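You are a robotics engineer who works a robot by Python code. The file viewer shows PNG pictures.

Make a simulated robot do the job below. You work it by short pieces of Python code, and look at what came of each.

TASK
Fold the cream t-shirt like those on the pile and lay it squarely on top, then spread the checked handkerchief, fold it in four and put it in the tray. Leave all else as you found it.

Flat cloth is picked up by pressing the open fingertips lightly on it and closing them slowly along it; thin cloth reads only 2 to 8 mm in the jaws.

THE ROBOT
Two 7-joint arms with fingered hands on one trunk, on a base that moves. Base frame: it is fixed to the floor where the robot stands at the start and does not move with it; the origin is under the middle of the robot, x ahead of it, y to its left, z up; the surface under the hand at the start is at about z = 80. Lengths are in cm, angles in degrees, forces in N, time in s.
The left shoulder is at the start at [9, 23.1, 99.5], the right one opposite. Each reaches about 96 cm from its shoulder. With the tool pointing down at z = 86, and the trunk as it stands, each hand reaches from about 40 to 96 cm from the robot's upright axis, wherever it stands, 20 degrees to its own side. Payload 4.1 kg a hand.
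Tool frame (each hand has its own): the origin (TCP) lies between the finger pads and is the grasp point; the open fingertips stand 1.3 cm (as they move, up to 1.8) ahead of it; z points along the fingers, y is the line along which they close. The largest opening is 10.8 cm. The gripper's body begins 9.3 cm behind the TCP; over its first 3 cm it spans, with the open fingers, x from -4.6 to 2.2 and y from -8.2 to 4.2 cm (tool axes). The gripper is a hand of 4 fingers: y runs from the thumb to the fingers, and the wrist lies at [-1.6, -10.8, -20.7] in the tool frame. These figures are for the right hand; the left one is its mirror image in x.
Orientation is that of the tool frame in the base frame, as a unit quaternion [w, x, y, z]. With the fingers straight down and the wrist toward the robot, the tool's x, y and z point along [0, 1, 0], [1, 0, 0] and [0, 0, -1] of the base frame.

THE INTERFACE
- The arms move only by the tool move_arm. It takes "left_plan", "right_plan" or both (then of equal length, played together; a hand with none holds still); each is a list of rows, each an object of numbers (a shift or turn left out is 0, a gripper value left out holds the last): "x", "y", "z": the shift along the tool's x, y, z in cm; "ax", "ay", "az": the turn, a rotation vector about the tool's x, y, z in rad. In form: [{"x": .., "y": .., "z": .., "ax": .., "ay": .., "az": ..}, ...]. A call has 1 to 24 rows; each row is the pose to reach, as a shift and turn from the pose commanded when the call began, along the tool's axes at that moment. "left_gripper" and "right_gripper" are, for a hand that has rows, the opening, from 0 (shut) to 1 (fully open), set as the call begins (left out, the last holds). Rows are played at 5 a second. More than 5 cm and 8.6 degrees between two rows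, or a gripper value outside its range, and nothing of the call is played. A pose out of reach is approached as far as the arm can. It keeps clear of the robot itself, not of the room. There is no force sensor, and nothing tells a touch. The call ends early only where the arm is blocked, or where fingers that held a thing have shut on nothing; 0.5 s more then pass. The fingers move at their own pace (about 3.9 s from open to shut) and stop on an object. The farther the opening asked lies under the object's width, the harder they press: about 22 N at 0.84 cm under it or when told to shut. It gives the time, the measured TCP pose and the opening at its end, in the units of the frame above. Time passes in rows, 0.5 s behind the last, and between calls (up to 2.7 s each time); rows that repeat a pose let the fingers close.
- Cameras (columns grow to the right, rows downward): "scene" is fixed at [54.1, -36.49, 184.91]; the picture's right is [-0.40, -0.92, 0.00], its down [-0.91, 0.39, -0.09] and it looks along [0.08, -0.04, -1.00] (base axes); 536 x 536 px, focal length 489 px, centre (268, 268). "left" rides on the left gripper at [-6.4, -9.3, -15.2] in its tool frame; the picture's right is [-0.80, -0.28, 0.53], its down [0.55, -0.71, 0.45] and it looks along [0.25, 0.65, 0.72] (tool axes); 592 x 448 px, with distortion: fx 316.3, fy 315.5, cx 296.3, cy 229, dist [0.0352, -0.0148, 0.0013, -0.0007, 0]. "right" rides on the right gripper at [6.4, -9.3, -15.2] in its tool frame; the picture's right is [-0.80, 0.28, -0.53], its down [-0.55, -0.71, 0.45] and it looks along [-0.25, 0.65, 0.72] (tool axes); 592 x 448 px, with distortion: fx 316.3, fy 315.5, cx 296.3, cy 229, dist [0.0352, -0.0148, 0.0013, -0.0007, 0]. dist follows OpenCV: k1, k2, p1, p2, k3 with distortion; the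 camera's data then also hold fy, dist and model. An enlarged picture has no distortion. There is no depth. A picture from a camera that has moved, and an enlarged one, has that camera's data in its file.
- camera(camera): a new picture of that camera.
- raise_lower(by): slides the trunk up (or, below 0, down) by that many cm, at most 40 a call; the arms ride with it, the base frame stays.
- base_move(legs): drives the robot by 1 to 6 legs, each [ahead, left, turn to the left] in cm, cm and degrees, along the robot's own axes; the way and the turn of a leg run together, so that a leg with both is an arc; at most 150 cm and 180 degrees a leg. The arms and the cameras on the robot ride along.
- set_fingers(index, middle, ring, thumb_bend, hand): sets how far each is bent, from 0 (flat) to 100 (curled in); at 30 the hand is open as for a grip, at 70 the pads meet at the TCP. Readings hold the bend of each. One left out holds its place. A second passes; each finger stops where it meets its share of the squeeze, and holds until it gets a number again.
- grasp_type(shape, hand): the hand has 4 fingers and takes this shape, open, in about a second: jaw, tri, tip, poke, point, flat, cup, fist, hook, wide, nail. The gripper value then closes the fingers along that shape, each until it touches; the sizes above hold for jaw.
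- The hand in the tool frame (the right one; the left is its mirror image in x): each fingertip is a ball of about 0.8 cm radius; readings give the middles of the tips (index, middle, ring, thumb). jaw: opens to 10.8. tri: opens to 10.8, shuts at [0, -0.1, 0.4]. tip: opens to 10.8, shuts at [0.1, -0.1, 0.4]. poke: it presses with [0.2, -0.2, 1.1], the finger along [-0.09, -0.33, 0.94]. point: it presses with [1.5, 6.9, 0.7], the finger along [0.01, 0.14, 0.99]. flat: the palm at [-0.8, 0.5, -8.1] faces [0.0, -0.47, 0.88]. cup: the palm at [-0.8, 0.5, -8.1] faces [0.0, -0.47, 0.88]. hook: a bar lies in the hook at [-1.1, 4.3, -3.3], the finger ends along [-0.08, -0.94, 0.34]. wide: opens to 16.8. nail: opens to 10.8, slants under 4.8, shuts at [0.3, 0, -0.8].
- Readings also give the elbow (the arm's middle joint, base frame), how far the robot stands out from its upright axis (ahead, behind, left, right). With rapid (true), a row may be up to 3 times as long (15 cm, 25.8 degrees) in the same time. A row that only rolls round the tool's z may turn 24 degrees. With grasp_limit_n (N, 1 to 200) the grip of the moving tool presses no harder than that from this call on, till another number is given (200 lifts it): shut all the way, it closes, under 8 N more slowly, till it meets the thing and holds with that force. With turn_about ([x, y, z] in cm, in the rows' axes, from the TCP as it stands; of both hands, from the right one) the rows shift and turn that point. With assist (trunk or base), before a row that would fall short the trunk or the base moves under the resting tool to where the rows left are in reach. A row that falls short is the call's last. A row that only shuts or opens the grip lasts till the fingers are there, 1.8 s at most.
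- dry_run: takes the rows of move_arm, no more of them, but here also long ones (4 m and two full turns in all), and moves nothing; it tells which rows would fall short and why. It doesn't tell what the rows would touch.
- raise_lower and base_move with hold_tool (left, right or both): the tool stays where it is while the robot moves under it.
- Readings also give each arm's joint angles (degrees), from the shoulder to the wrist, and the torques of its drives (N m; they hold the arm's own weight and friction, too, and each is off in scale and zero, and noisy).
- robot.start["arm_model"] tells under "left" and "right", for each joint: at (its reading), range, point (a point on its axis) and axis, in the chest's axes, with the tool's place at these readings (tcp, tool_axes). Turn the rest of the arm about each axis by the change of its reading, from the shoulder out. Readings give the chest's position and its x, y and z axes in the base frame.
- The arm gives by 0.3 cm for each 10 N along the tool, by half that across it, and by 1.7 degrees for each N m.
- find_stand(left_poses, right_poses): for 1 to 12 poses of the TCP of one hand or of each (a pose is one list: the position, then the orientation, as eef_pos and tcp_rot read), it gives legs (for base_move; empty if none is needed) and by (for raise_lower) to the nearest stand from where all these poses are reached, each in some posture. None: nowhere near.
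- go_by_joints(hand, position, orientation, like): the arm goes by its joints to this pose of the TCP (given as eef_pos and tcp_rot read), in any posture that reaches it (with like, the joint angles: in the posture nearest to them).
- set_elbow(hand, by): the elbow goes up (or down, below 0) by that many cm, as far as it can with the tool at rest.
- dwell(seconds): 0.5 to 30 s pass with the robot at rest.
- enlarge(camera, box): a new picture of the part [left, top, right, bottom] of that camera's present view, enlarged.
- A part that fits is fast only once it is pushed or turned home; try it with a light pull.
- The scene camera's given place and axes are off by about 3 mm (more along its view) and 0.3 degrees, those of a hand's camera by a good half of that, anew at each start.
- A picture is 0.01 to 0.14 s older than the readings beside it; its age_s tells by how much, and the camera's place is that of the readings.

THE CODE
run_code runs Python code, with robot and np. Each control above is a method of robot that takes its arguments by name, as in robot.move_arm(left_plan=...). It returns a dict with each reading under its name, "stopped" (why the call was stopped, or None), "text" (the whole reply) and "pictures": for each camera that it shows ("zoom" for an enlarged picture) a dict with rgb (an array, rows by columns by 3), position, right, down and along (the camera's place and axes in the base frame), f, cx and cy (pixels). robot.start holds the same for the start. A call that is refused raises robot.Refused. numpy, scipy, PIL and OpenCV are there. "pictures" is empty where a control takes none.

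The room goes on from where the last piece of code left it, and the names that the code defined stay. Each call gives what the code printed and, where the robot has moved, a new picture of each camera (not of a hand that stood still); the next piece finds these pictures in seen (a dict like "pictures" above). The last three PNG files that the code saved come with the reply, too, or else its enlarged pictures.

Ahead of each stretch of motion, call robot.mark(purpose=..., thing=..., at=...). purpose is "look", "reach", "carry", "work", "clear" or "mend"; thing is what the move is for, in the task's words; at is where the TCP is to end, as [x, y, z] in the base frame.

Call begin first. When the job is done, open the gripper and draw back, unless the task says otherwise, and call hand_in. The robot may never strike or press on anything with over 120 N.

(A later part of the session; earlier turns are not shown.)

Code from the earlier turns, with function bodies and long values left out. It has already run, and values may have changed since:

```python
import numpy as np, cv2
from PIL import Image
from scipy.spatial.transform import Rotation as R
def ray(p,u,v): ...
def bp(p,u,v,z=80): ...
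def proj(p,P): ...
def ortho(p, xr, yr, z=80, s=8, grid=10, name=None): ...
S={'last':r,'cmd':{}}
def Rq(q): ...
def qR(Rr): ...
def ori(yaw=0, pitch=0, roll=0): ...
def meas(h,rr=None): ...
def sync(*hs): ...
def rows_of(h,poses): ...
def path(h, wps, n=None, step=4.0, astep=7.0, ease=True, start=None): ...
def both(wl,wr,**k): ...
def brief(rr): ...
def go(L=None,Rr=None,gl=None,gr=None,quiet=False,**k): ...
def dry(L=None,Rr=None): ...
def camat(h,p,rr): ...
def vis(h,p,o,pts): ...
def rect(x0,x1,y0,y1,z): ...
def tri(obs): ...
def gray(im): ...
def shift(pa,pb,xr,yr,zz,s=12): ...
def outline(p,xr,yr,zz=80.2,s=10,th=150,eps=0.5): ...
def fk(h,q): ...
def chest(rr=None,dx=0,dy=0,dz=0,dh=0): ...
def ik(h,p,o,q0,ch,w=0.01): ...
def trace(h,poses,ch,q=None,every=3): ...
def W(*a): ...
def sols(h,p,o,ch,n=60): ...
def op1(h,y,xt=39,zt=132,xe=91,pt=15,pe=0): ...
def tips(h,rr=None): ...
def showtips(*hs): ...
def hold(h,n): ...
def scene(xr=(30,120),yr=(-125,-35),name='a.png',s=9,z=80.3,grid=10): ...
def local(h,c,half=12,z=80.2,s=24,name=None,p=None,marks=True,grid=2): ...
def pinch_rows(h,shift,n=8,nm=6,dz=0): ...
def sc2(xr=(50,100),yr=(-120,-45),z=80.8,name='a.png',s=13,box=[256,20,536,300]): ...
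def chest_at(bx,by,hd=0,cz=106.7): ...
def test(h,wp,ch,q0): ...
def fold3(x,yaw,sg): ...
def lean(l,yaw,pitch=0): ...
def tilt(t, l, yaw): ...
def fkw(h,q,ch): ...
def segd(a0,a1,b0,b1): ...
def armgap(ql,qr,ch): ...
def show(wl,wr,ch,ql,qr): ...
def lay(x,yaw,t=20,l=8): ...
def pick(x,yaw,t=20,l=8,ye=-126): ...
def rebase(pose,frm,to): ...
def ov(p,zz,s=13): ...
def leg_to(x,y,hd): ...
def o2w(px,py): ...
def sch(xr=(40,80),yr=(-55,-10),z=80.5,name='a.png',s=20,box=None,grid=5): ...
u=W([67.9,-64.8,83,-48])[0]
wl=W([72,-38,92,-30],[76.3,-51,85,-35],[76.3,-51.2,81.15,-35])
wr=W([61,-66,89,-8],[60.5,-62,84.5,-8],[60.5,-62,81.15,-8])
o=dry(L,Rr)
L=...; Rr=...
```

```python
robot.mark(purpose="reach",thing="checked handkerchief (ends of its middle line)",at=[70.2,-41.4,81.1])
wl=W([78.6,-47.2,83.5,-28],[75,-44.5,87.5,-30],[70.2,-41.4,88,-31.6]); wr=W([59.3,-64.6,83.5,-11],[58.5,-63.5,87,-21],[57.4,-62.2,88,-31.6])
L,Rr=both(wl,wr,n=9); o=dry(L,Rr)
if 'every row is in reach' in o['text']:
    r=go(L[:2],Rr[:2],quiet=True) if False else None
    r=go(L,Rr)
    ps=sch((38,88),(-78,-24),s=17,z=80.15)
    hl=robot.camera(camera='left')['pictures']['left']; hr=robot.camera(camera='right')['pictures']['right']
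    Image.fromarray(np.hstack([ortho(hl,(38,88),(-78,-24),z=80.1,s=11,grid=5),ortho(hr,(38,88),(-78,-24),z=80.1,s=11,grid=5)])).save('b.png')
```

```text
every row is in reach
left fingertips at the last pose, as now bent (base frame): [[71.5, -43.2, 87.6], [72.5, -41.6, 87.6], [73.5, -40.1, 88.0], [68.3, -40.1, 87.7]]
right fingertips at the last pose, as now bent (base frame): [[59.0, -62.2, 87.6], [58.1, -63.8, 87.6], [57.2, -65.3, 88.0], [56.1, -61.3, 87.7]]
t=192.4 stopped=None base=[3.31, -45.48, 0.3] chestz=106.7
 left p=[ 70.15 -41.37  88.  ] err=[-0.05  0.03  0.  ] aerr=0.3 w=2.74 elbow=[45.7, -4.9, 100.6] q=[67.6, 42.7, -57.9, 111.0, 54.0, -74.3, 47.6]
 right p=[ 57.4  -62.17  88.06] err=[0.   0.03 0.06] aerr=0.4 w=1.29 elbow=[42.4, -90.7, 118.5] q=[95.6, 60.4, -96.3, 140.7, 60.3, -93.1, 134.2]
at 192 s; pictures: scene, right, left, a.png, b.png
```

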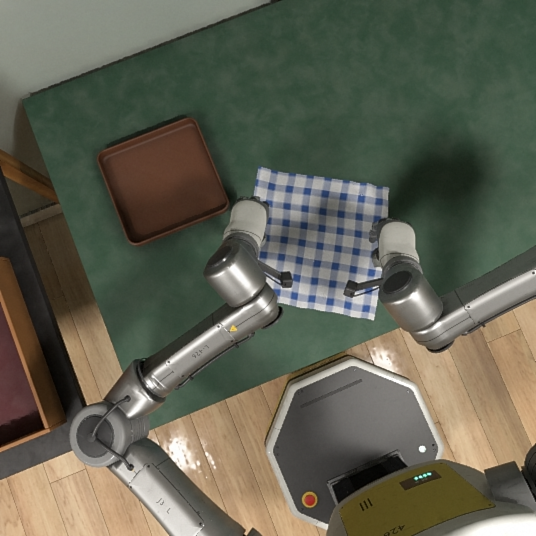

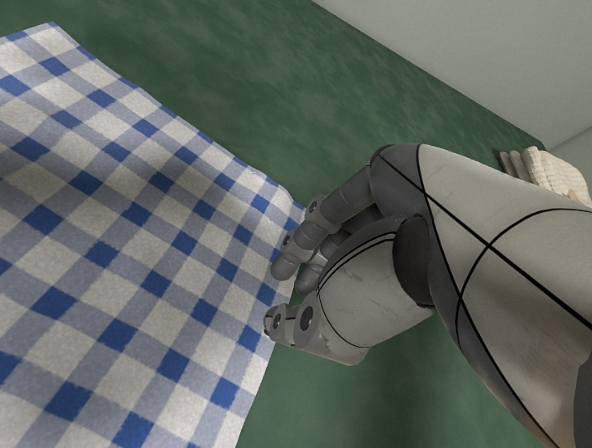

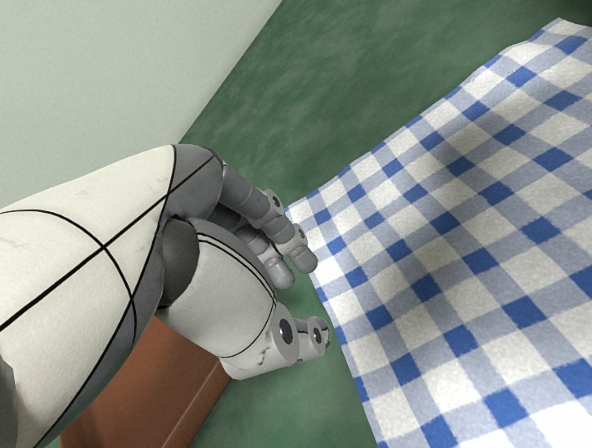

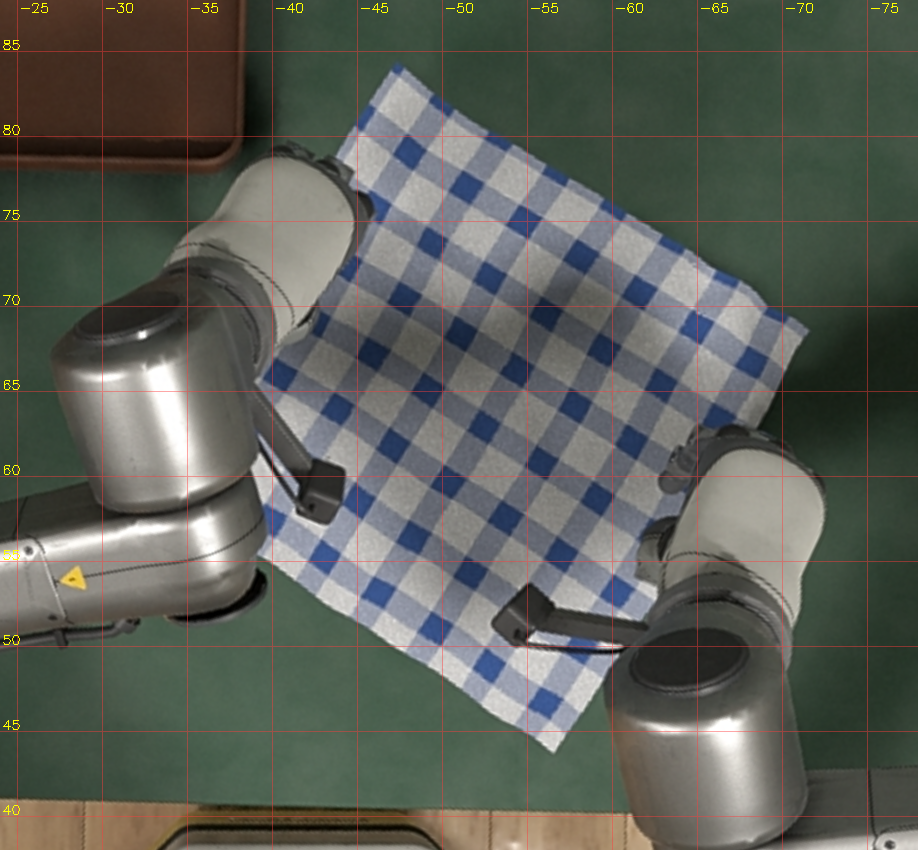

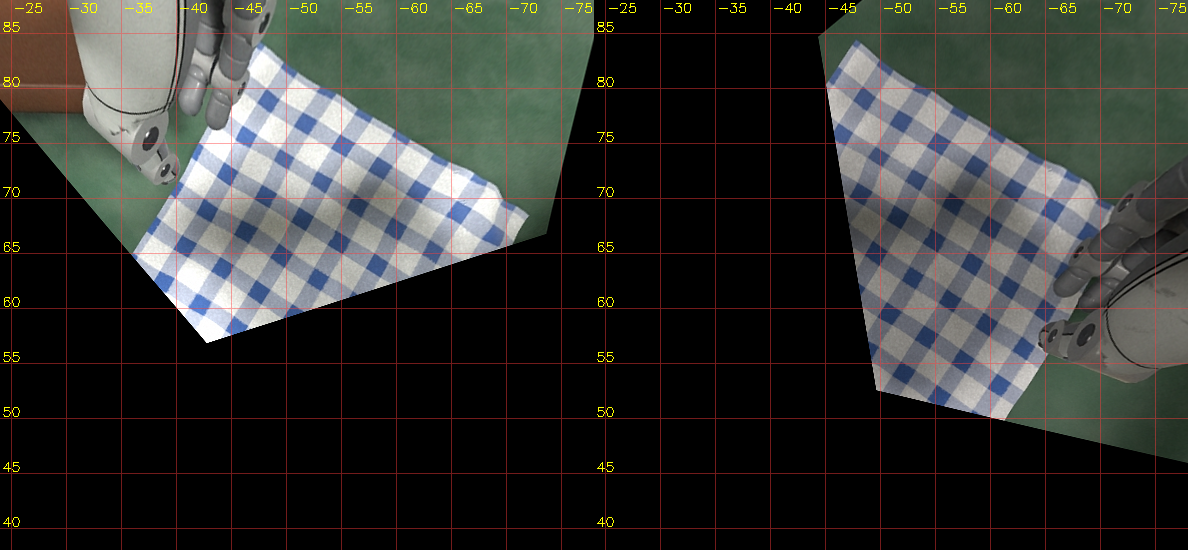

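```python
L,Rr=both(W([70.3,-42.1,81.08,-31.5]),W([57.45,-62.05,81.08,-31.5]),n=8)
r=go(L,Rr,gl=.38,gr=.38); showtips()
r=go(hold('left',8),hold('right',8),gl=0,gr=0); showtips()
robot.mark(purpose="work",thing="checked handkerchief: fold it in half",at=[76,-68,82.3])
L,Rr=both(W([70.35,-42.0,90,-31.5]),W([57.4,-62.15,90,-31.5]),n=6)
r=go(L,Rr)
```

```text
t=194.4 stopped=None base=[3.31, -45.47, 0.3] chestz=106.8
 left p=[ 70.26 -42.02  81.35] err=[-0.04  0.08  0.27] aerr=0.4 w=4.03 elbow=[44.9, -5.6, 96.5] q=[62.1, 39.7, -61.2, 108.2, 46.6, -70.0, 47.6]
 right p=[ 57.36 -61.98  81.36] err=[-0.09  0.07  0.28] aerr=0.3 w=4.00 elbow=[44.1, -89.9, 113.7] q=[88.2, 56.3, -101.5, 138.4, 49.5, -92.5, 137.9]
left [55.0, 55.0, 54.0, 55.0] [[-0.84, 2.79, 0.33], [1.06, 2.72, 0.41], [2.85, 2.88, 0.1], [0.2, -2.88, 0.3]] [[72.2, -44.19, 81.03], [73.14, -42.53, 80.96], [74.2, -41.09, 81.28], [67.91, -40.35, 81.04]]
right [55.0, 55.0, 55.0, 55.0] [[0.92, 2.82, 0.33], [-1.03, 2.8, 0.39], [-2.7, 2.85, 0.08], [-0.26, -2.78, 0.27]] [[60.25, -62.66, 81.04], [59.22, -64.32, 80.97], [58.39, -65.77, 81.28], [54.85, -60.76, 81.08]]
t=198.7 stopped=None base=[3.31, -45.48, 0.3] chestz=106.8
 left p=[ 70.27 -42.05  81.42] err=[-0.03  0.05  0.34] aerr=0.4 w=0.00 elbow=[44.9, -5.6, 96.6] q=[62.2, 39.7, -61.2, 108.2, 46.7, -70.1, 47.6]
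 right p=[ 57.35 -61.95  81.42] err=[-0.1   0.1   0.34] aerr=0.5 w=0.00 elbow=[44.1, -90.0, 113.8] q=[88.3, 56.4, -101.4, 138.3, 49.8, -92.2, 137.7]
left [70.0, 71.0, 72.0, 70.0] [[-0.86, 0.22, 0.41], [1.08, 0.41, 0.57], [2.79, 0.02, 0.14], [-0.1, -1.01, 0.41]] [[70.01, -42.9, 81.01], [71.19, -41.34, 80.86], [71.74, -39.68, 81.29], [69.36, -41.61, 81.0]]
right [70.0, 71.0, 72.0, 70.0] [[0.85, 0.22, 0.44], [-0.87, 0.24, 0.42], [-2.78, 0.01, 0.1], [0.03, -0.92, 0.39]] [[57.98, -61.33, 80.98], [57.11, -62.82, 80.99], [55.92, -64.33, 81.3], [56.58, -61.45, 81.03]]
t=201.1 stopped=None base=[3.31, -45.48, 0.3] chestz=106.6
 left p=[ 70.28 -41.97  89.99] err=[-0.07  0.03 -0.01] aerr=0.1 w=0.00 elbow=[46.3, -5.5, 101.9] q=[69.9, 42.3, -57.1, 110.5, 56.1, -75.7, 47.7]
 right p=[ 57.36 -62.1   89.98] err=[-0.04  0.05 -0.02] aerr=0.3 w=0.00 elbow=[42.0, -90.8, 119.7] q=[97.5, 61.2, -94.6, 140.9, 63.4, -93.6, 133.0]
at 201 s; pictures: scene, right, left
```

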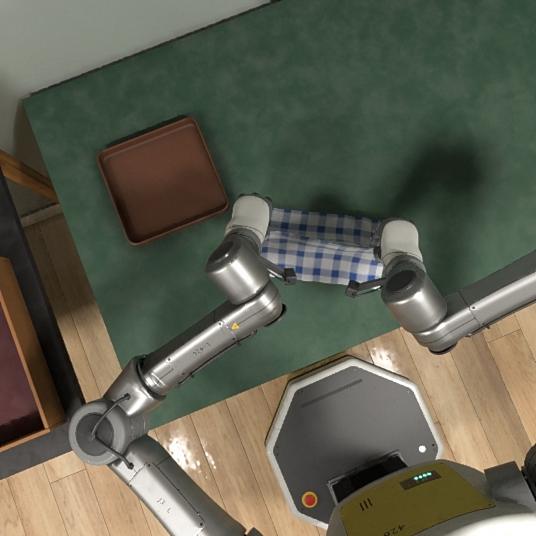

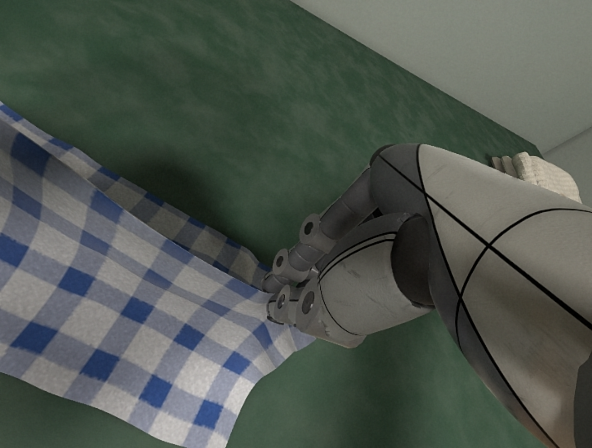

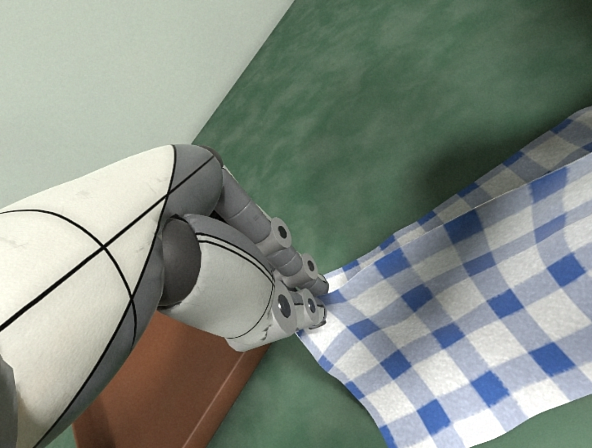

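```python
def pair(cx,cy,zz,yaw,pitch=0,d=23.9):
    e=R.from_euler('z',yaw,degrees=True).apply([0,1,0])*d/2
    return (np.array([cx,cy,zz])+e,ori(yaw,pitch)),(np.array([cx,cy,zz])-e,ori(yaw,pitch))
ps_=[pair(63.5,-53,95,-26),pair(62,-56,97.5,-13),pair(61.5,-59,97.5,0)]
L,Rr=both([a for a,b in ps_],[b for a,b in ps_],n=10); o=dry(L,Rr)
if 'every row is in reach' in o['text']:
    r=go(L,Rr)
```

```text
every row is in reach
left fingertips at the last pose, as now bent (base frame): [[61.6, -47.9, 97.1], [61.7, -46.0, 97.0], [61.4, -44.2, 97.4], [60.4, -47.1, 97.1]]
right fingertips at the last pose, as now bent (base frame): [[61.7, -69.9, 97.1], [61.7, -71.8, 97.1], [61.4, -73.7, 97.4], [60.6, -70.8, 97.1]]
t=203.8 stopped=None base=[3.31, -45.47, 0.3] chestz=106.7
 left p=[ 61.51 -47.07  97.45] err=[ 0.01 -0.02 -0.05] aerr=0.2 w=0.00 elbow=[49.2, -11.9, 110.8] q=[86.5, 37.1, -64.3, 122.4, 59.5, -102.1, 96.6]
 right p=[ 61.45 -70.95  97.5 ] err=[-0.05  0.    0.  ] aerr=0.1 w=0.00 elbow=[30.3, -100.3, 121.5] q=[97.9, 84.1, -90.4, 135.6, 65.4, -66.3, 81.1]
at 204 s; pictures: scene, right, left
```

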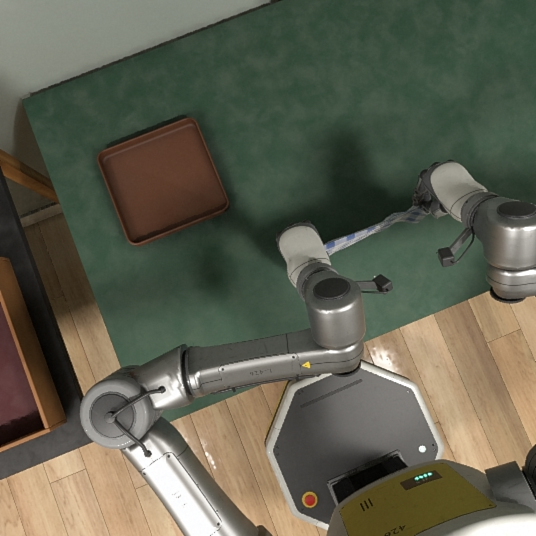

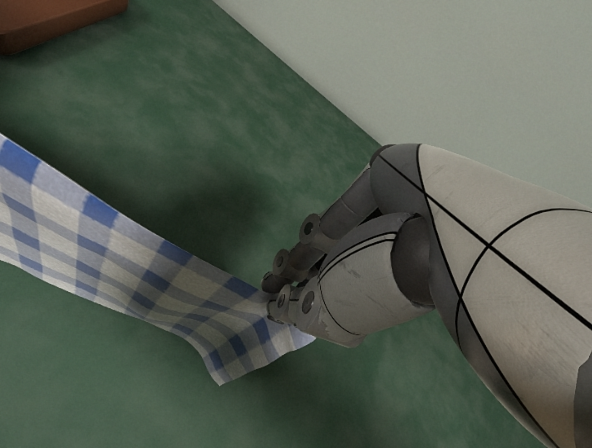

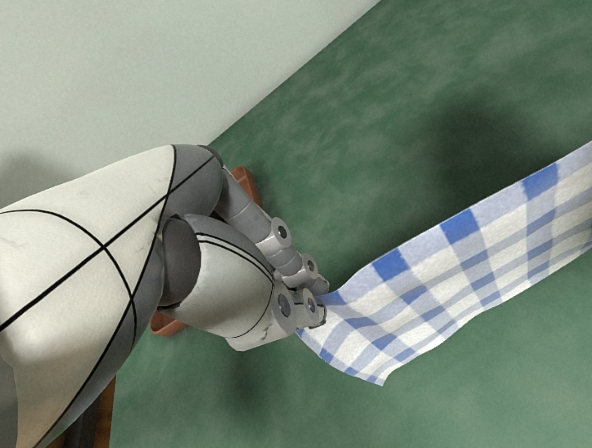

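```python
ps_=[pair(66,-59,94,0,-2),pair(73.5,-59,87.5,0,-7),pair(80,-59,82.2,0,-13)]
L,Rr=both([a for a,b in ps_],[b for a,b in ps_],n=14); o=dry(L,Rr)
if 'every row is in reach' in o['text']:
    r=go(L,Rr)
    hl=robot.camera(camera='left')['pictures']['left']; hr=robot.camera(camera='right')['pictures']['right']
    Image.fromarray(np.hstack([ortho(hl,(58,88),(-78,-40),z=80.4,s=15,grid=5),ortho(hr,(58,88),(-78,-40),z=80.4,s=15,grid=5)])).save('b.png')
    sch((58,90),(-80,-38),s=20,z=80.4)
```

```text
every row is in reach
left fingertips at the last pose, as now bent (base frame): [[80.0, -47.9, 81.7], [80.1, -46.0, 81.6], [79.9, -44.2, 82.1], [78.9, -47.1, 82.0]]
right fingertips at the last pose, as now bent (base frame): [[80.1, -69.9, 81.8], [80.2, -71.8, 81.8], [80.0, -73.7, 82.1], [79.1, -70.8, 82.0]]
t=208.2 stopped=None base=[3.31, -45.47, 0.3] chestz=106.6
 left p=[ 79.96 -46.97  82.16] err=[-0.04  0.08 -0.04] aerr=0.3 w=0.00 elbow=[50.3, -19.9, 103.9] q=[81.1, 22.6, -71.1, 71.1, 61.0, -78.0, 66.0]
 right p=[ 79.98 -70.93  82.18] err=[-0.02  0.02 -0.02] aerr=0.3 w=0.00 elbow=[44.6, -89.3, 113.2] q=[87.4, 55.1, -94.7, 86.4, 79.0, -55.3, 56.0]
at 208 s; pictures: scene, right, left, b.png, a.png
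```

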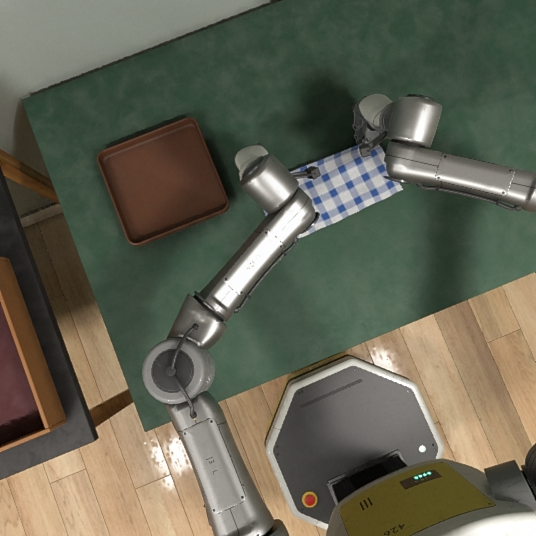

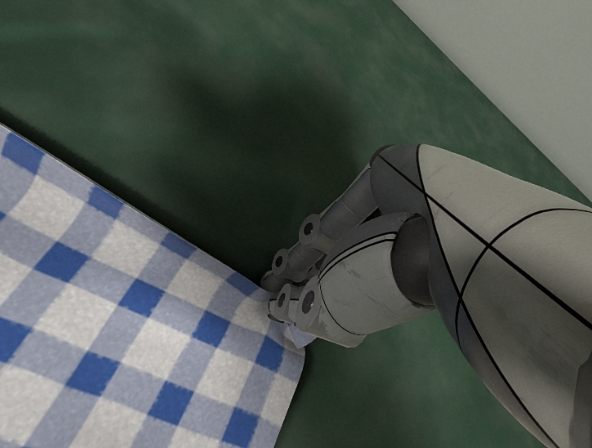

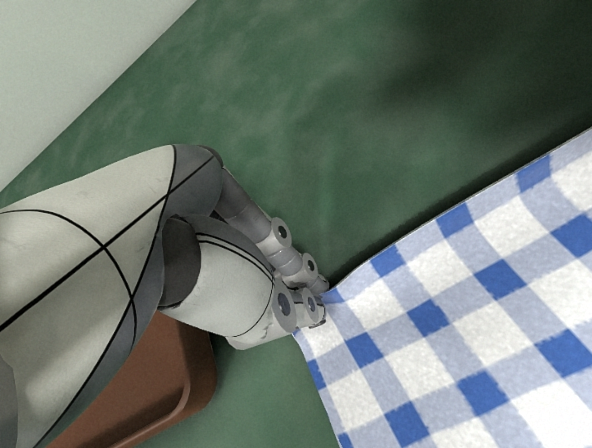

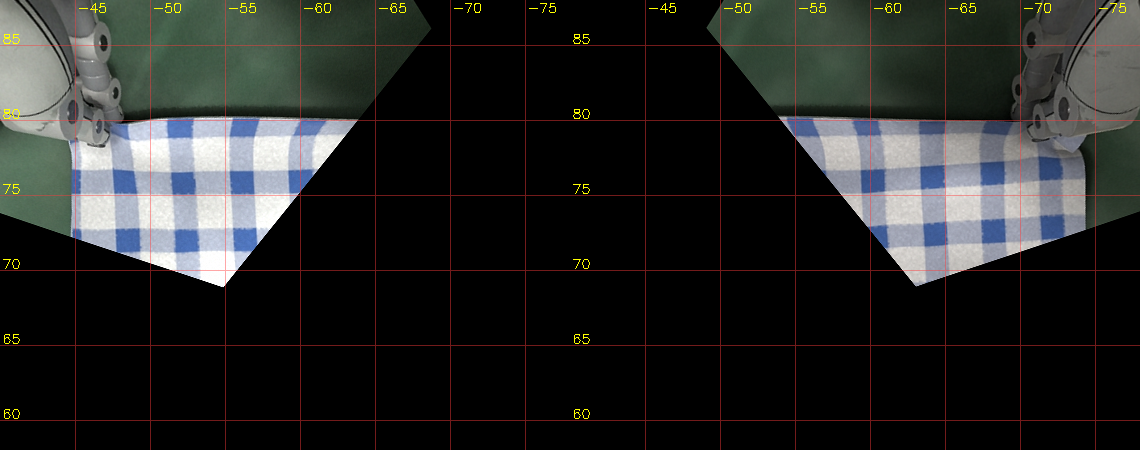

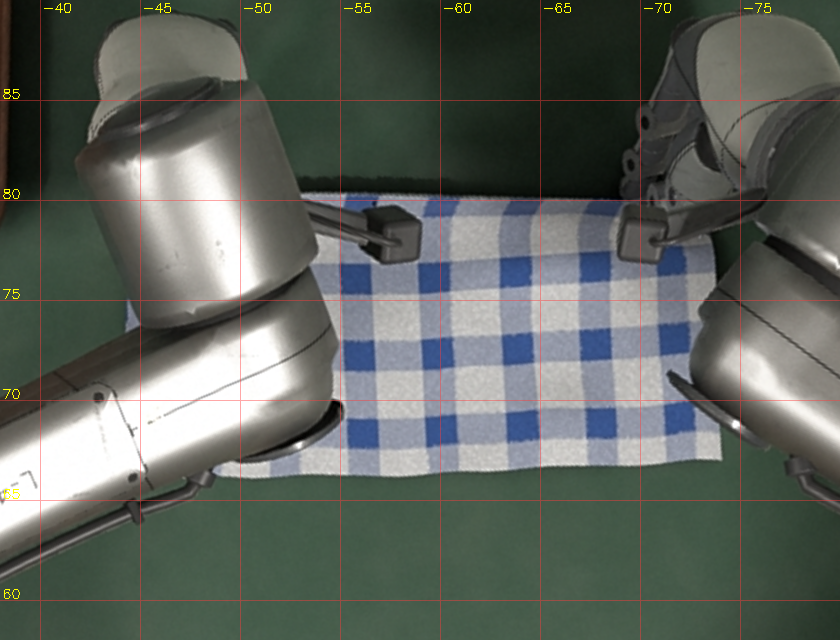

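```python
robot.mark(purpose="clear",thing="checked handkerchief",at=[72,-45,94])
a,b=pair(80.2,-59,83,0,-13)
L=path('left',[a],n=5,ease=False)+path('left',W([80,-46.8,87,-8,-9],[76,-44,93,-40,-3],[72,-44,94,-70,0]),n=14,start=a)
Rr=path('right',[b],n=5,ease=False)+path('right',W([80,-71.2,87,0,-9],[72,-78,94,5,-3],[60,-86,97,10,0]),n=14,start=b)
o=dry(L,Rr)
if 'every row is in reach' in o['text']:
    r=go(L,Rr,gl=.38,gr=.38)
    hl=robot.camera(camera='left')['pictures']['left']; hr=robot.camera(camera='right')['pictures']['right']
    Image.fromarray(np.hstack([ortho(hl,(58,88),(-78,-40),z=80.4,s=15,grid=5),ortho(hr,(58,88),(-78,-40),z=80.4,s=15,grid=5)])).save('b.png')
    sch((58,90),(-80,-38),s=22,z=80.4)
```

```text
every row is in reach
left fingertips at the last pose, as now bent (base frame): [[71.2, -44.4, 93.6], [73.0, -43.9, 93.5], [74.6, -43.0, 93.9], [71.5, -43.1, 93.6]]
right fingertips at the last pose, as now bent (base frame): [[60.0, -84.8, 96.5], [60.4, -86.8, 96.5], [60.4, -88.7, 96.9], [59.2, -86.0, 96.7]]
t=212.4 stopped=None base=[3.31, -45.47, 0.3] chestz=106.7
 left p=[ 71.97 -43.86  93.98] err=[-0.03  0.14 -0.02] aerr=0.2 w=4.25 elbow=[47.7, -7.4, 107.3] q=[78.7, 41.9, -56.0, 94.3, 90.2, -66.8, -3.5]
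 right p=[ 59.91 -85.96  96.93] err=[-0.09  0.04 -0.07] aerr=0.5 w=4.03 elbow=[18.4, -105.0, 120.2] q=[90.5, 103.1, -88.5, 128.9, 78.8, -49.8, 43.8]
at 212 s; pictures: scene, right, left, b.png, a.png
```

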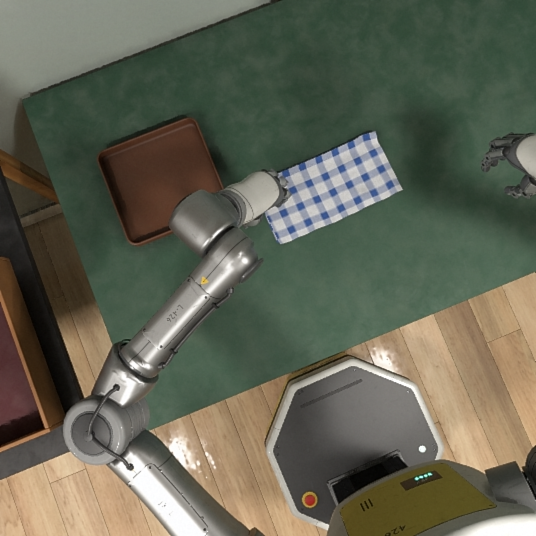

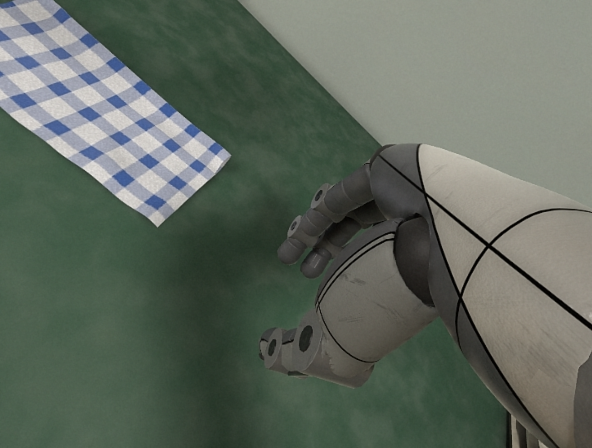

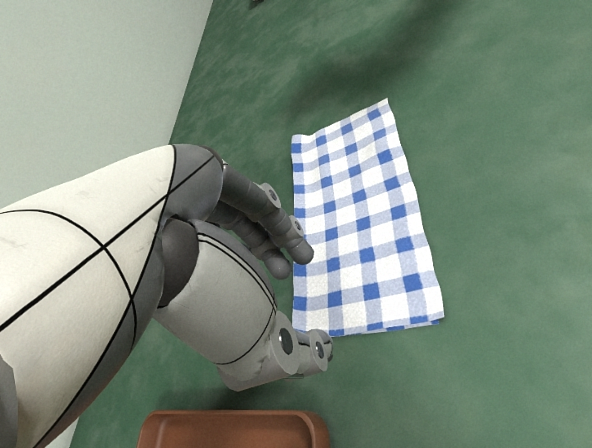

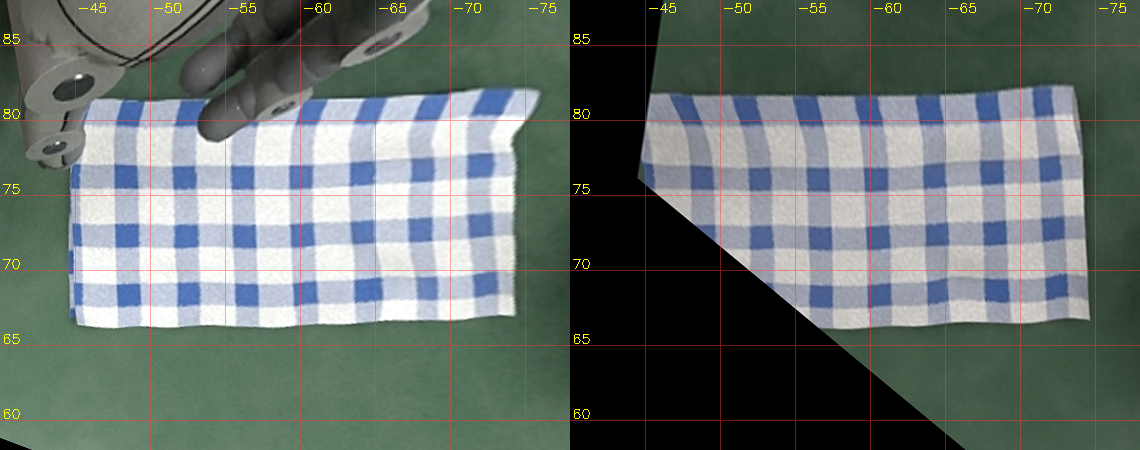

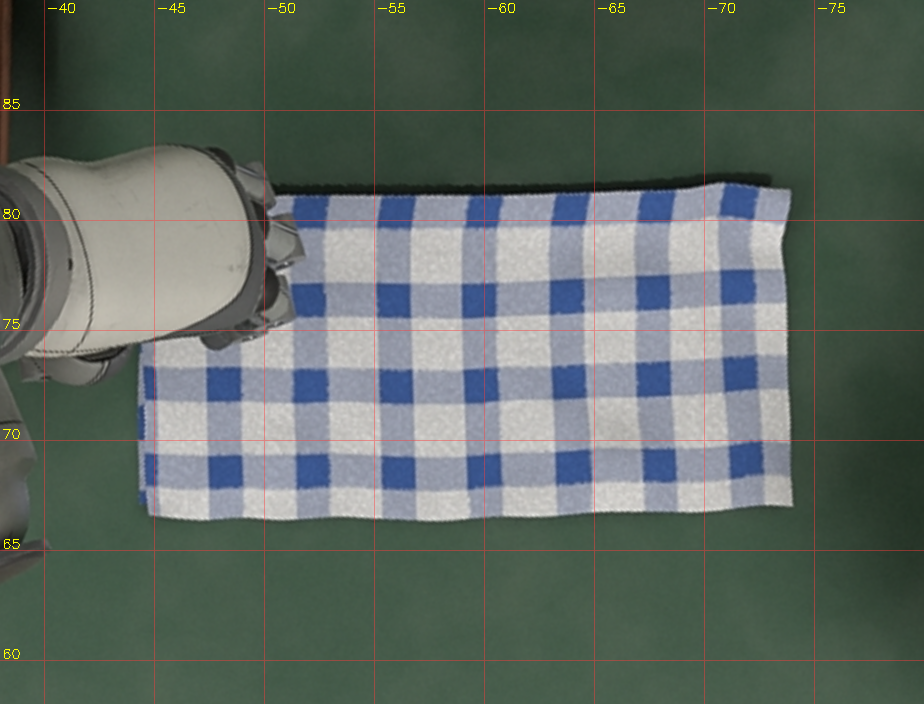

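```python
robot.mark(purpose="reach",thing="checked handkerchief (middle of the half fold)",at=[74.6,-59.2,81.15])
r=robot.base_move(legs=[[8,0,0]]); S['last']=r; sync()
r=go(path('left',W([74.6,-59.2,85.5,-89])))
showtips('left'); local('left',(73,-60),half=10,z=80.3,s=32,name='a.png',grid=2)
o=dry(L=W([74.6,-59.2,81.1,-89],[74.6,-59.2,97,-89],[74,-40,98,-40],[76,-26.3,97.5,-1],[94.5,-26.5,83,-1,-13]))
```

```text
t=216.4 stopped=None base=[11.26, -45.13, -0.0] chestz=106.7
 left p=[ 74.64 -59.27  85.43] err=[ 0.04 -0.07 -0.07] aerr=0.1 w=4.25 elbow=[58.0, -18.9, 102.7] q=[78.3, 23.2, -61.5, 86.1, 89.2, -63.2, -15.5]
 right p=[ 67.8  -86.02  96.93] err=[ 0.07 -0.01 -0.06] aerr=0.1 w=4.03 elbow=[26.3, -104.9, 120.2] q=[90.6, 102.9, -88.4, 128.8, 78.9, -50.0, 43.8]
left [55.0, 55.0, 55.0, 54.0] [[-0.87, 2.79, 0.37], [0.95, 2.81, 0.36], [2.77, 2.78, -0.02], [0.19, -2.87, 0.39]] [[73.82, -62.08, 85.06], [75.64, -62.06, 85.07], [77.46, -62.0, 85.44], [74.78, -56.4, 85.04]]
every row is in reach
left fingertips at the last pose, as now bent (base frame): [[97.2, -27.5, 81.9], [97.2, -25.6, 81.9], [97.3, -23.8, 82.3], [91.7, -26.3, 83.3]]
at 216 s; pictures: scene, right, left, a.png
```

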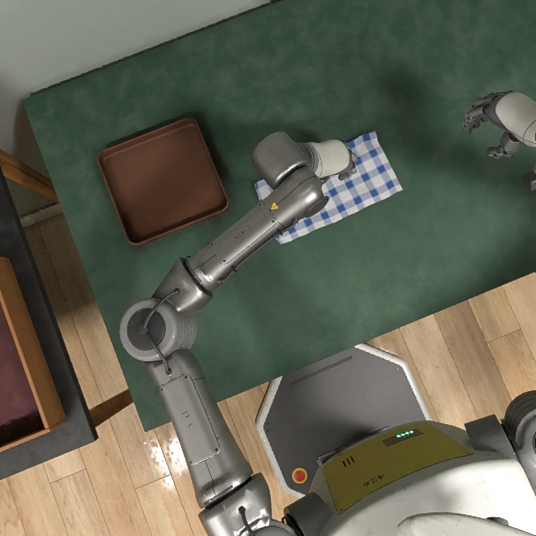

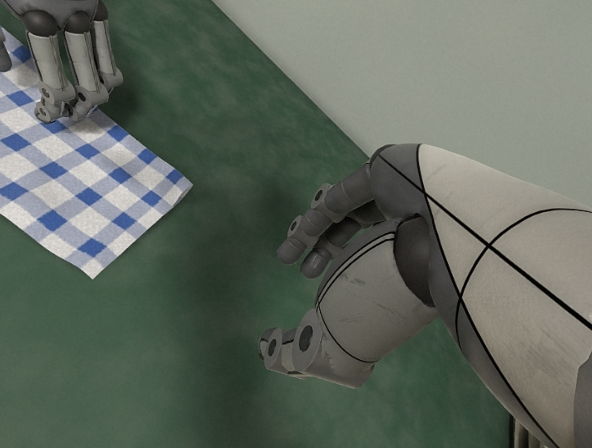

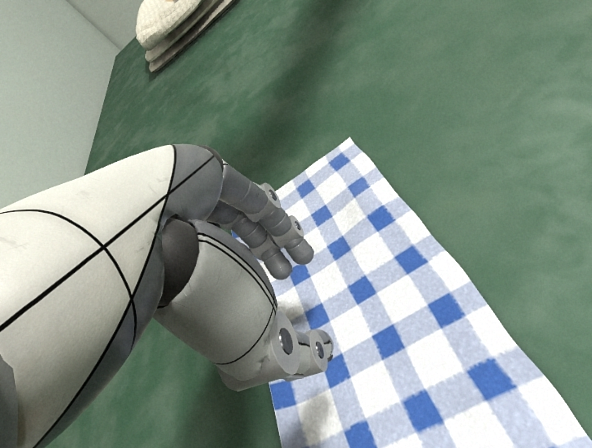

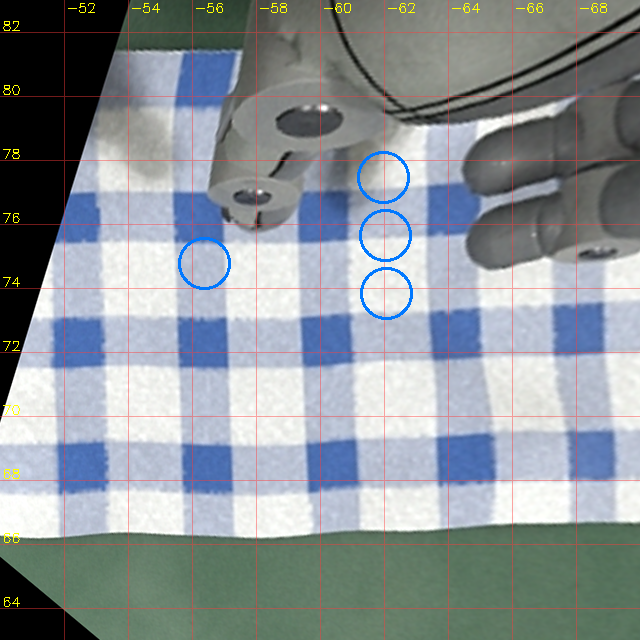

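```python
r=go(path('left',W([74.5,-59.35,81.12,-89]),n=5))
r=go(hold('left',9),gl=0); showtips('left')
robot.mark(purpose="work",thing="checked handkerchief: fold it in four",at=[74.5,-59.3,97.5])
r=go(path('left',W([74.5,-59.3,97.5,-89]),step=2.3))
a=robot.enlarge(camera='right',box=[0,0,230,230])['pictures']['zoom']; Image.fromarray(a['rgb']).save('a.png')
```

```text
t=217.8 stopped=None base=[11.27, -45.13, -0.0] chestz=106.7
 left p=[ 74.58 -59.36  81.34] err=[ 0.08 -0.01  0.22] aerr=0.3 w=4.29 elbow=[57.6, -19.0, 100.2] q=[75.0, 22.0, -63.1, 85.3, 86.4, -60.7, -16.8]
 right p=[ 67.76 -86.    96.96] err=[ 0.03  0.01 -0.03] aerr=0.0 w=4.03 elbow=[26.4, -104.9, 120.2] q=[90.5, 102.9, -88.4, 128.8, 78.8, -50.0, 43.8]
t=221.9 stopped=None base=[11.27, -45.13, -0.0] chestz=106.7
 left p=[ 74.52 -59.41  81.52] err=[ 0.02 -0.06  0.4 ] aerr=0.2 w=0.00 elbow=[57.6, -19.1, 100.3] q=[75.2, 21.9, -63.1, 85.3, 86.4, -60.8, -16.7]
 right p=[ 67.74 -86.01  96.97] err=[ 0.01  0.   -0.02] aerr=0.0 w=4.03 elbow=[26.4, -104.9, 120.2] q=[90.5, 102.8, -88.4, 128.7, 78.9, -50.0, 43.8]
left [67.0, 70.0, 71.0, 70.0] [[-1.47, 0.34, 0.53], [1.0, 0.53, 0.6], [2.82, 0.07, 0.08], [-0.12, -1.0, 0.41]] [[73.06, -59.78, 80.99], [75.53, -59.92, 80.92], [77.34, -59.43, 81.45], [74.38, -58.41, 81.11]]
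t=224.2 stopped=None base=[11.26, -45.13, -0.0] chestz=106.7
 left p=[ 74.49 -59.28  97.47] err=[-0.01  0.02 -0.03] aerr=0.1 w=0.00 elbow=[58.5, -19.6, 109.5] q=[87.4, 24.9, -55.0, 84.6, 96.2, -71.3, -13.1]
 right p=[ 67.79 -86.01  96.94] err=[ 0.06  0.   -0.05] aerr=0.1 w=4.03 elbow=[26.3, -104.9, 120.1] q=[90.6, 102.9, -88.4, 128.8, 78.9, -50.1, 43.8]
at 225 s; pictures: scene, left, a.png
```

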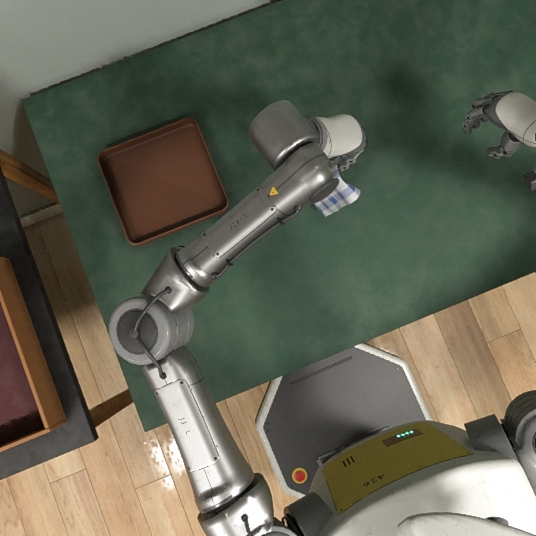

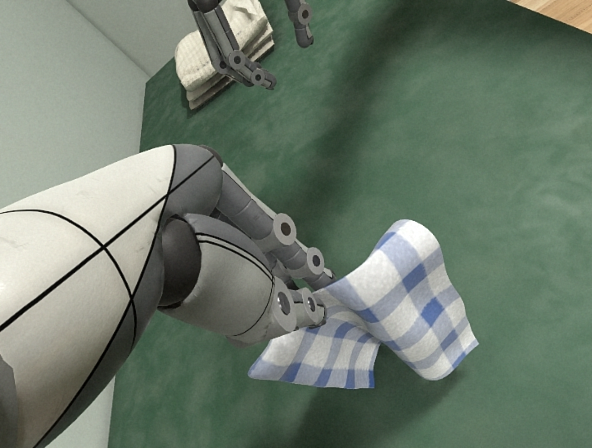

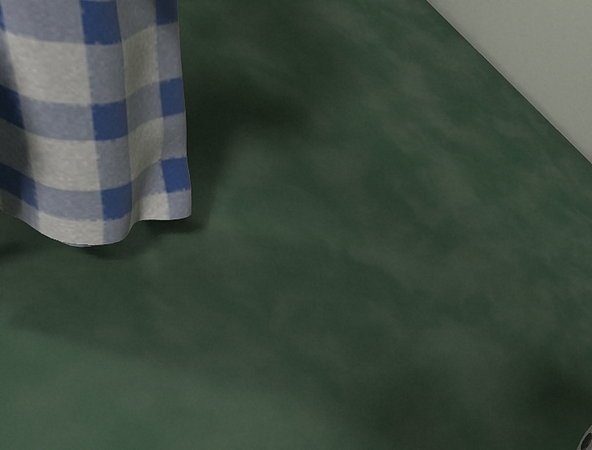

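```python
a=robot.enlarge(camera='left',box=[230,190,500,410])['pictures']['zoom']; Image.fromarray(a['rgb']).resize((a['rgb'].shape[1]*3//2,a['rgb'].shape[0]*3//2),Image.LANCZOS).save('a.png')
b=robot.enlarge(camera='scene',box=[295,140,385,230])['pictures']['zoom']; Image.fromarray(b['rgb']).save('b.png')
pl4=seen['left']; print(pl4['position'])
for uv in ((250,376),(375,388),(408,220),(477,343),(435,379)):
    print(uv,[bp(pl4,*uv,z=zz).round(1).tolist() for zz in (83,85,88,91,94)])
```

```text
[ 67.85 -50.12 112.65]
(250, 376) [[89.6, -62.5, 83.0], [88.1, -61.6, 85.0], [85.9, -60.4, 88.0], [83.7, -59.1, 91.0], [81.5, -57.9, 94.0]]
(375, 388) [[76.9, -56.2, 83.0], [76.3, -55.8, 85.0], [75.4, -55.2, 88.0], [74.5, -54.6, 91.0], [73.5, -54.0, 94.0]]
(408, 220) [[66.5, -69.0, 83.0], [66.6, -67.8, 85.0], [66.8, -65.9, 88.0], [66.9, -63.9, 91.0], [67.0, -62.0, 94.0]]
(477, 343) [[67.8, -56.1, 83.0], [67.8, -55.7, 85.0], [67.8, -55.1, 88.0], [67.8, -54.5, 91.0], [67.8, -53.9, 94.0]]
(435, 379) [[72.0, -55.0, 83.0], [71.7, -54.7, 85.0], [71.3, -54.2, 88.0], [70.9, -53.7, 91.0], [70.5, -53.2, 94.0]]
at 226 s; pictures: a.png, b.png
```

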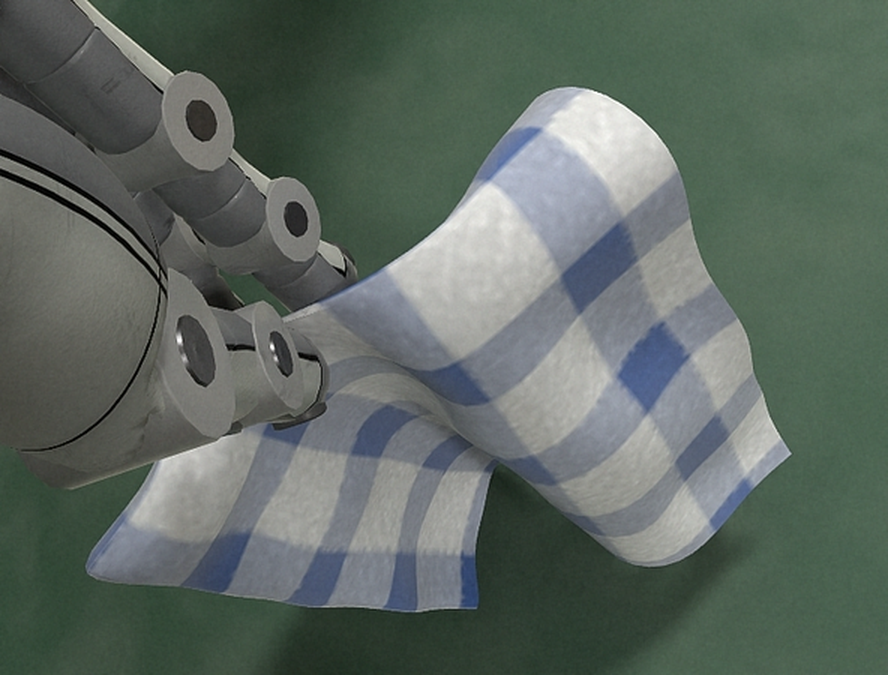

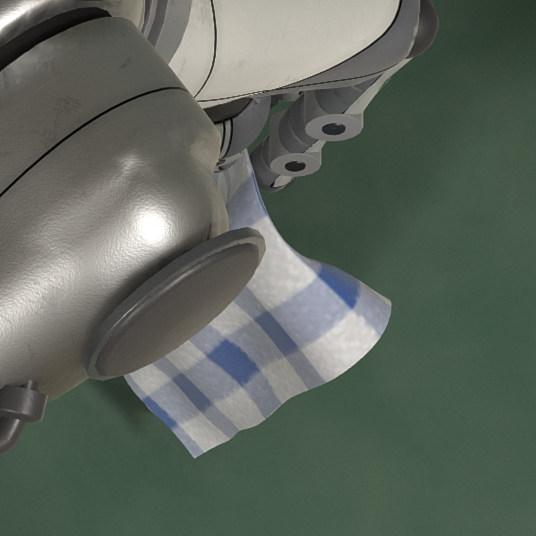

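```python
robot.mark(purpose="carry",thing="folded handkerchief into the tray",at=[94.5,-26.5,83])
L=path('left',W([71,-48,98.3,-60],[70.5,-35,98.5,-25],[75,-26.3,98,-1]),n=17); o=dry(L)
if 'every row is in reach' in o['text']:
    r=go(L)
    L=path('left',W([81.5,-26.3,94,-1,-2],[88.5,-26.4,88.2,-1,-7],[94,-26.5,83.8,-1,-12]),n=18); r=go(L)
    hl=robot.camera(camera='left')['pictures']['left']; ortho(hl,(75,103),(-42,-12),z=81,s=22,grid=5,name='b.png')
```

```text
every row is in reach
left fingertips at the last pose, as now bent (base frame): [[75.3, -27.7, 97.4], [75.8, -25.3, 97.3], [75.1, -23.5, 97.9], [74.0, -26.4, 97.5]]
t=230.2 stopped=None base=[11.26, -45.13, -0.0] chestz=106.6
 left p=[ 75.04 -26.2   97.94] err=[ 0.04  0.1  -0.06] aerr=0.3 w=0.00 elbow=[47.4, 4.8, 111.2] q=[76.1, 64.9, -58.5, 123.5, 63.0, -85.4, 73.7]
 right p=[ 67.78 -85.99  96.94] err=[ 0.05  0.02 -0.05] aerr=0.1 w=4.03 elbow=[26.3, -104.9, 120.1] q=[90.9, 103.0, -88.7, 128.6, 79.1, -50.0, 43.6]
t=234.5 stopped=None base=[11.26, -45.13, -0.0] chestz=106.6
 left p=[ 94.05 -26.56  83.78] err=[ 0.05 -0.06 -0.02] aerr=0.1 w=0.00 elbow=[56.4, -9.8, 104.9] q=[77.6, 37.6, -66.9, 64.9, 67.4, -71.2, 43.3]
 right p=[ 67.79 -86.01  96.93] err=[ 0.06  0.   -0.06] aerr=0.1 w=4.03 elbow=[26.3, -104.9, 120.1] q=[90.9, 103.1, -88.6, 128.8, 79.1, -50.0, 43.6]
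at 234 s; pictures: scene, left, b.png
```

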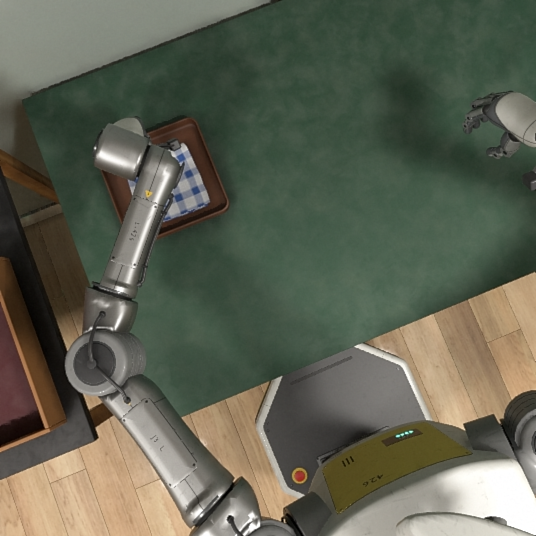

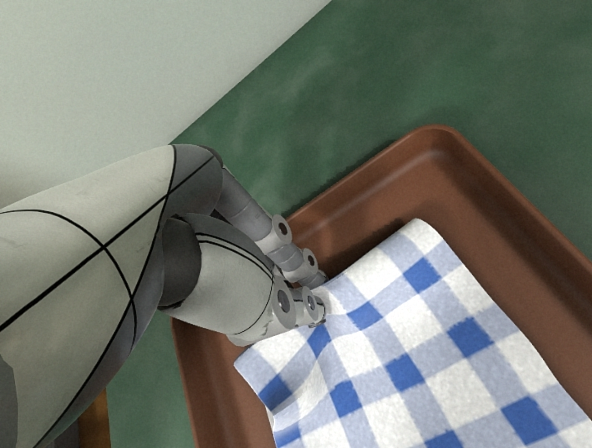

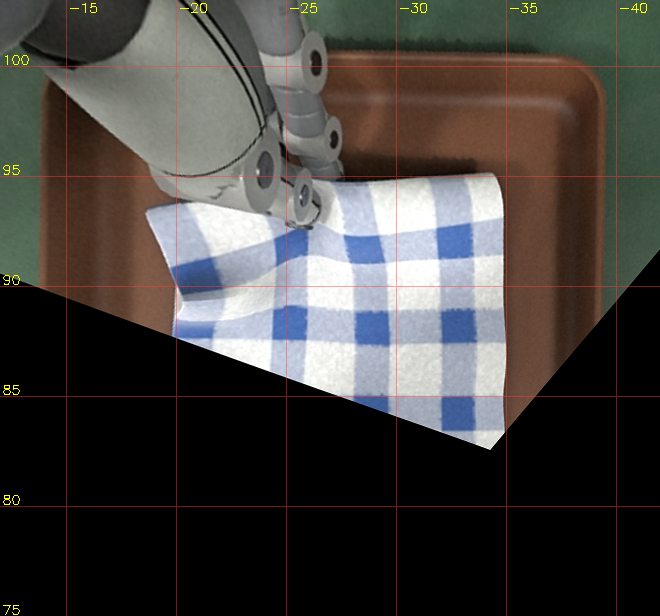

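```python
r=go(path('left',W([94.5,-26.5,82.9,-1,-13]),n=2),quiet=True)
robot.mark(purpose="clear",thing="folded handkerchief",at=[64,-16,100])
u=W([94.6,-26.5,83.9,-1,-13])[0]
L=path('left',[u],n=5,ease=False)+path('left',W([94.6,-26.5,88,-1,-11],[86,-24,96,-5,-5],[64,-17,100,-12,0]),n=16,start=u)
o=dry(L)
if 'every row is in reach' in o['text']:
    r=go(L,gl=.3)
    pt=sch((74,104),(-43,-11),z=81,s=26,name='a.png')
    z_=robot.enlarge(camera='left',box=[330,60,560,260])['pictures']['zoom']; Image.fromarray(z_['rgb']).save('b.png')
```

```text
every row is in reach
left fingertips at the last pose, as now bent (base frame): [[64.3, -18.0, 99.4], [64.8, -15.9, 99.3], [64.6, -14.3, 99.9], [63.1, -16.9, 99.5]]
t=240.3 stopped=None base=[11.27, -45.13, -0.0] chestz=106.7
 left p=[ 64.01 -16.97  99.92] err=[ 0.01  0.03 -0.08] aerr=0.3 w=3.29 elbow=[32.2, 13.6, 115.91] q=[67.1, 91.9, -49.1, 140.3, 76.7, -69.6, 59.7]
 right p=[ 67.82 -85.95  96.94] err=[ 0.09  0.06 -0.05] aerr=0.1 w=4.03 elbow=[26.4, -104.9, 120.2] q=[90.7, 102.8, -88.8, 128.5, 79.0, -49.8, 43.6]
at 240 s; pictures: scene, left, a.png, b.png
```

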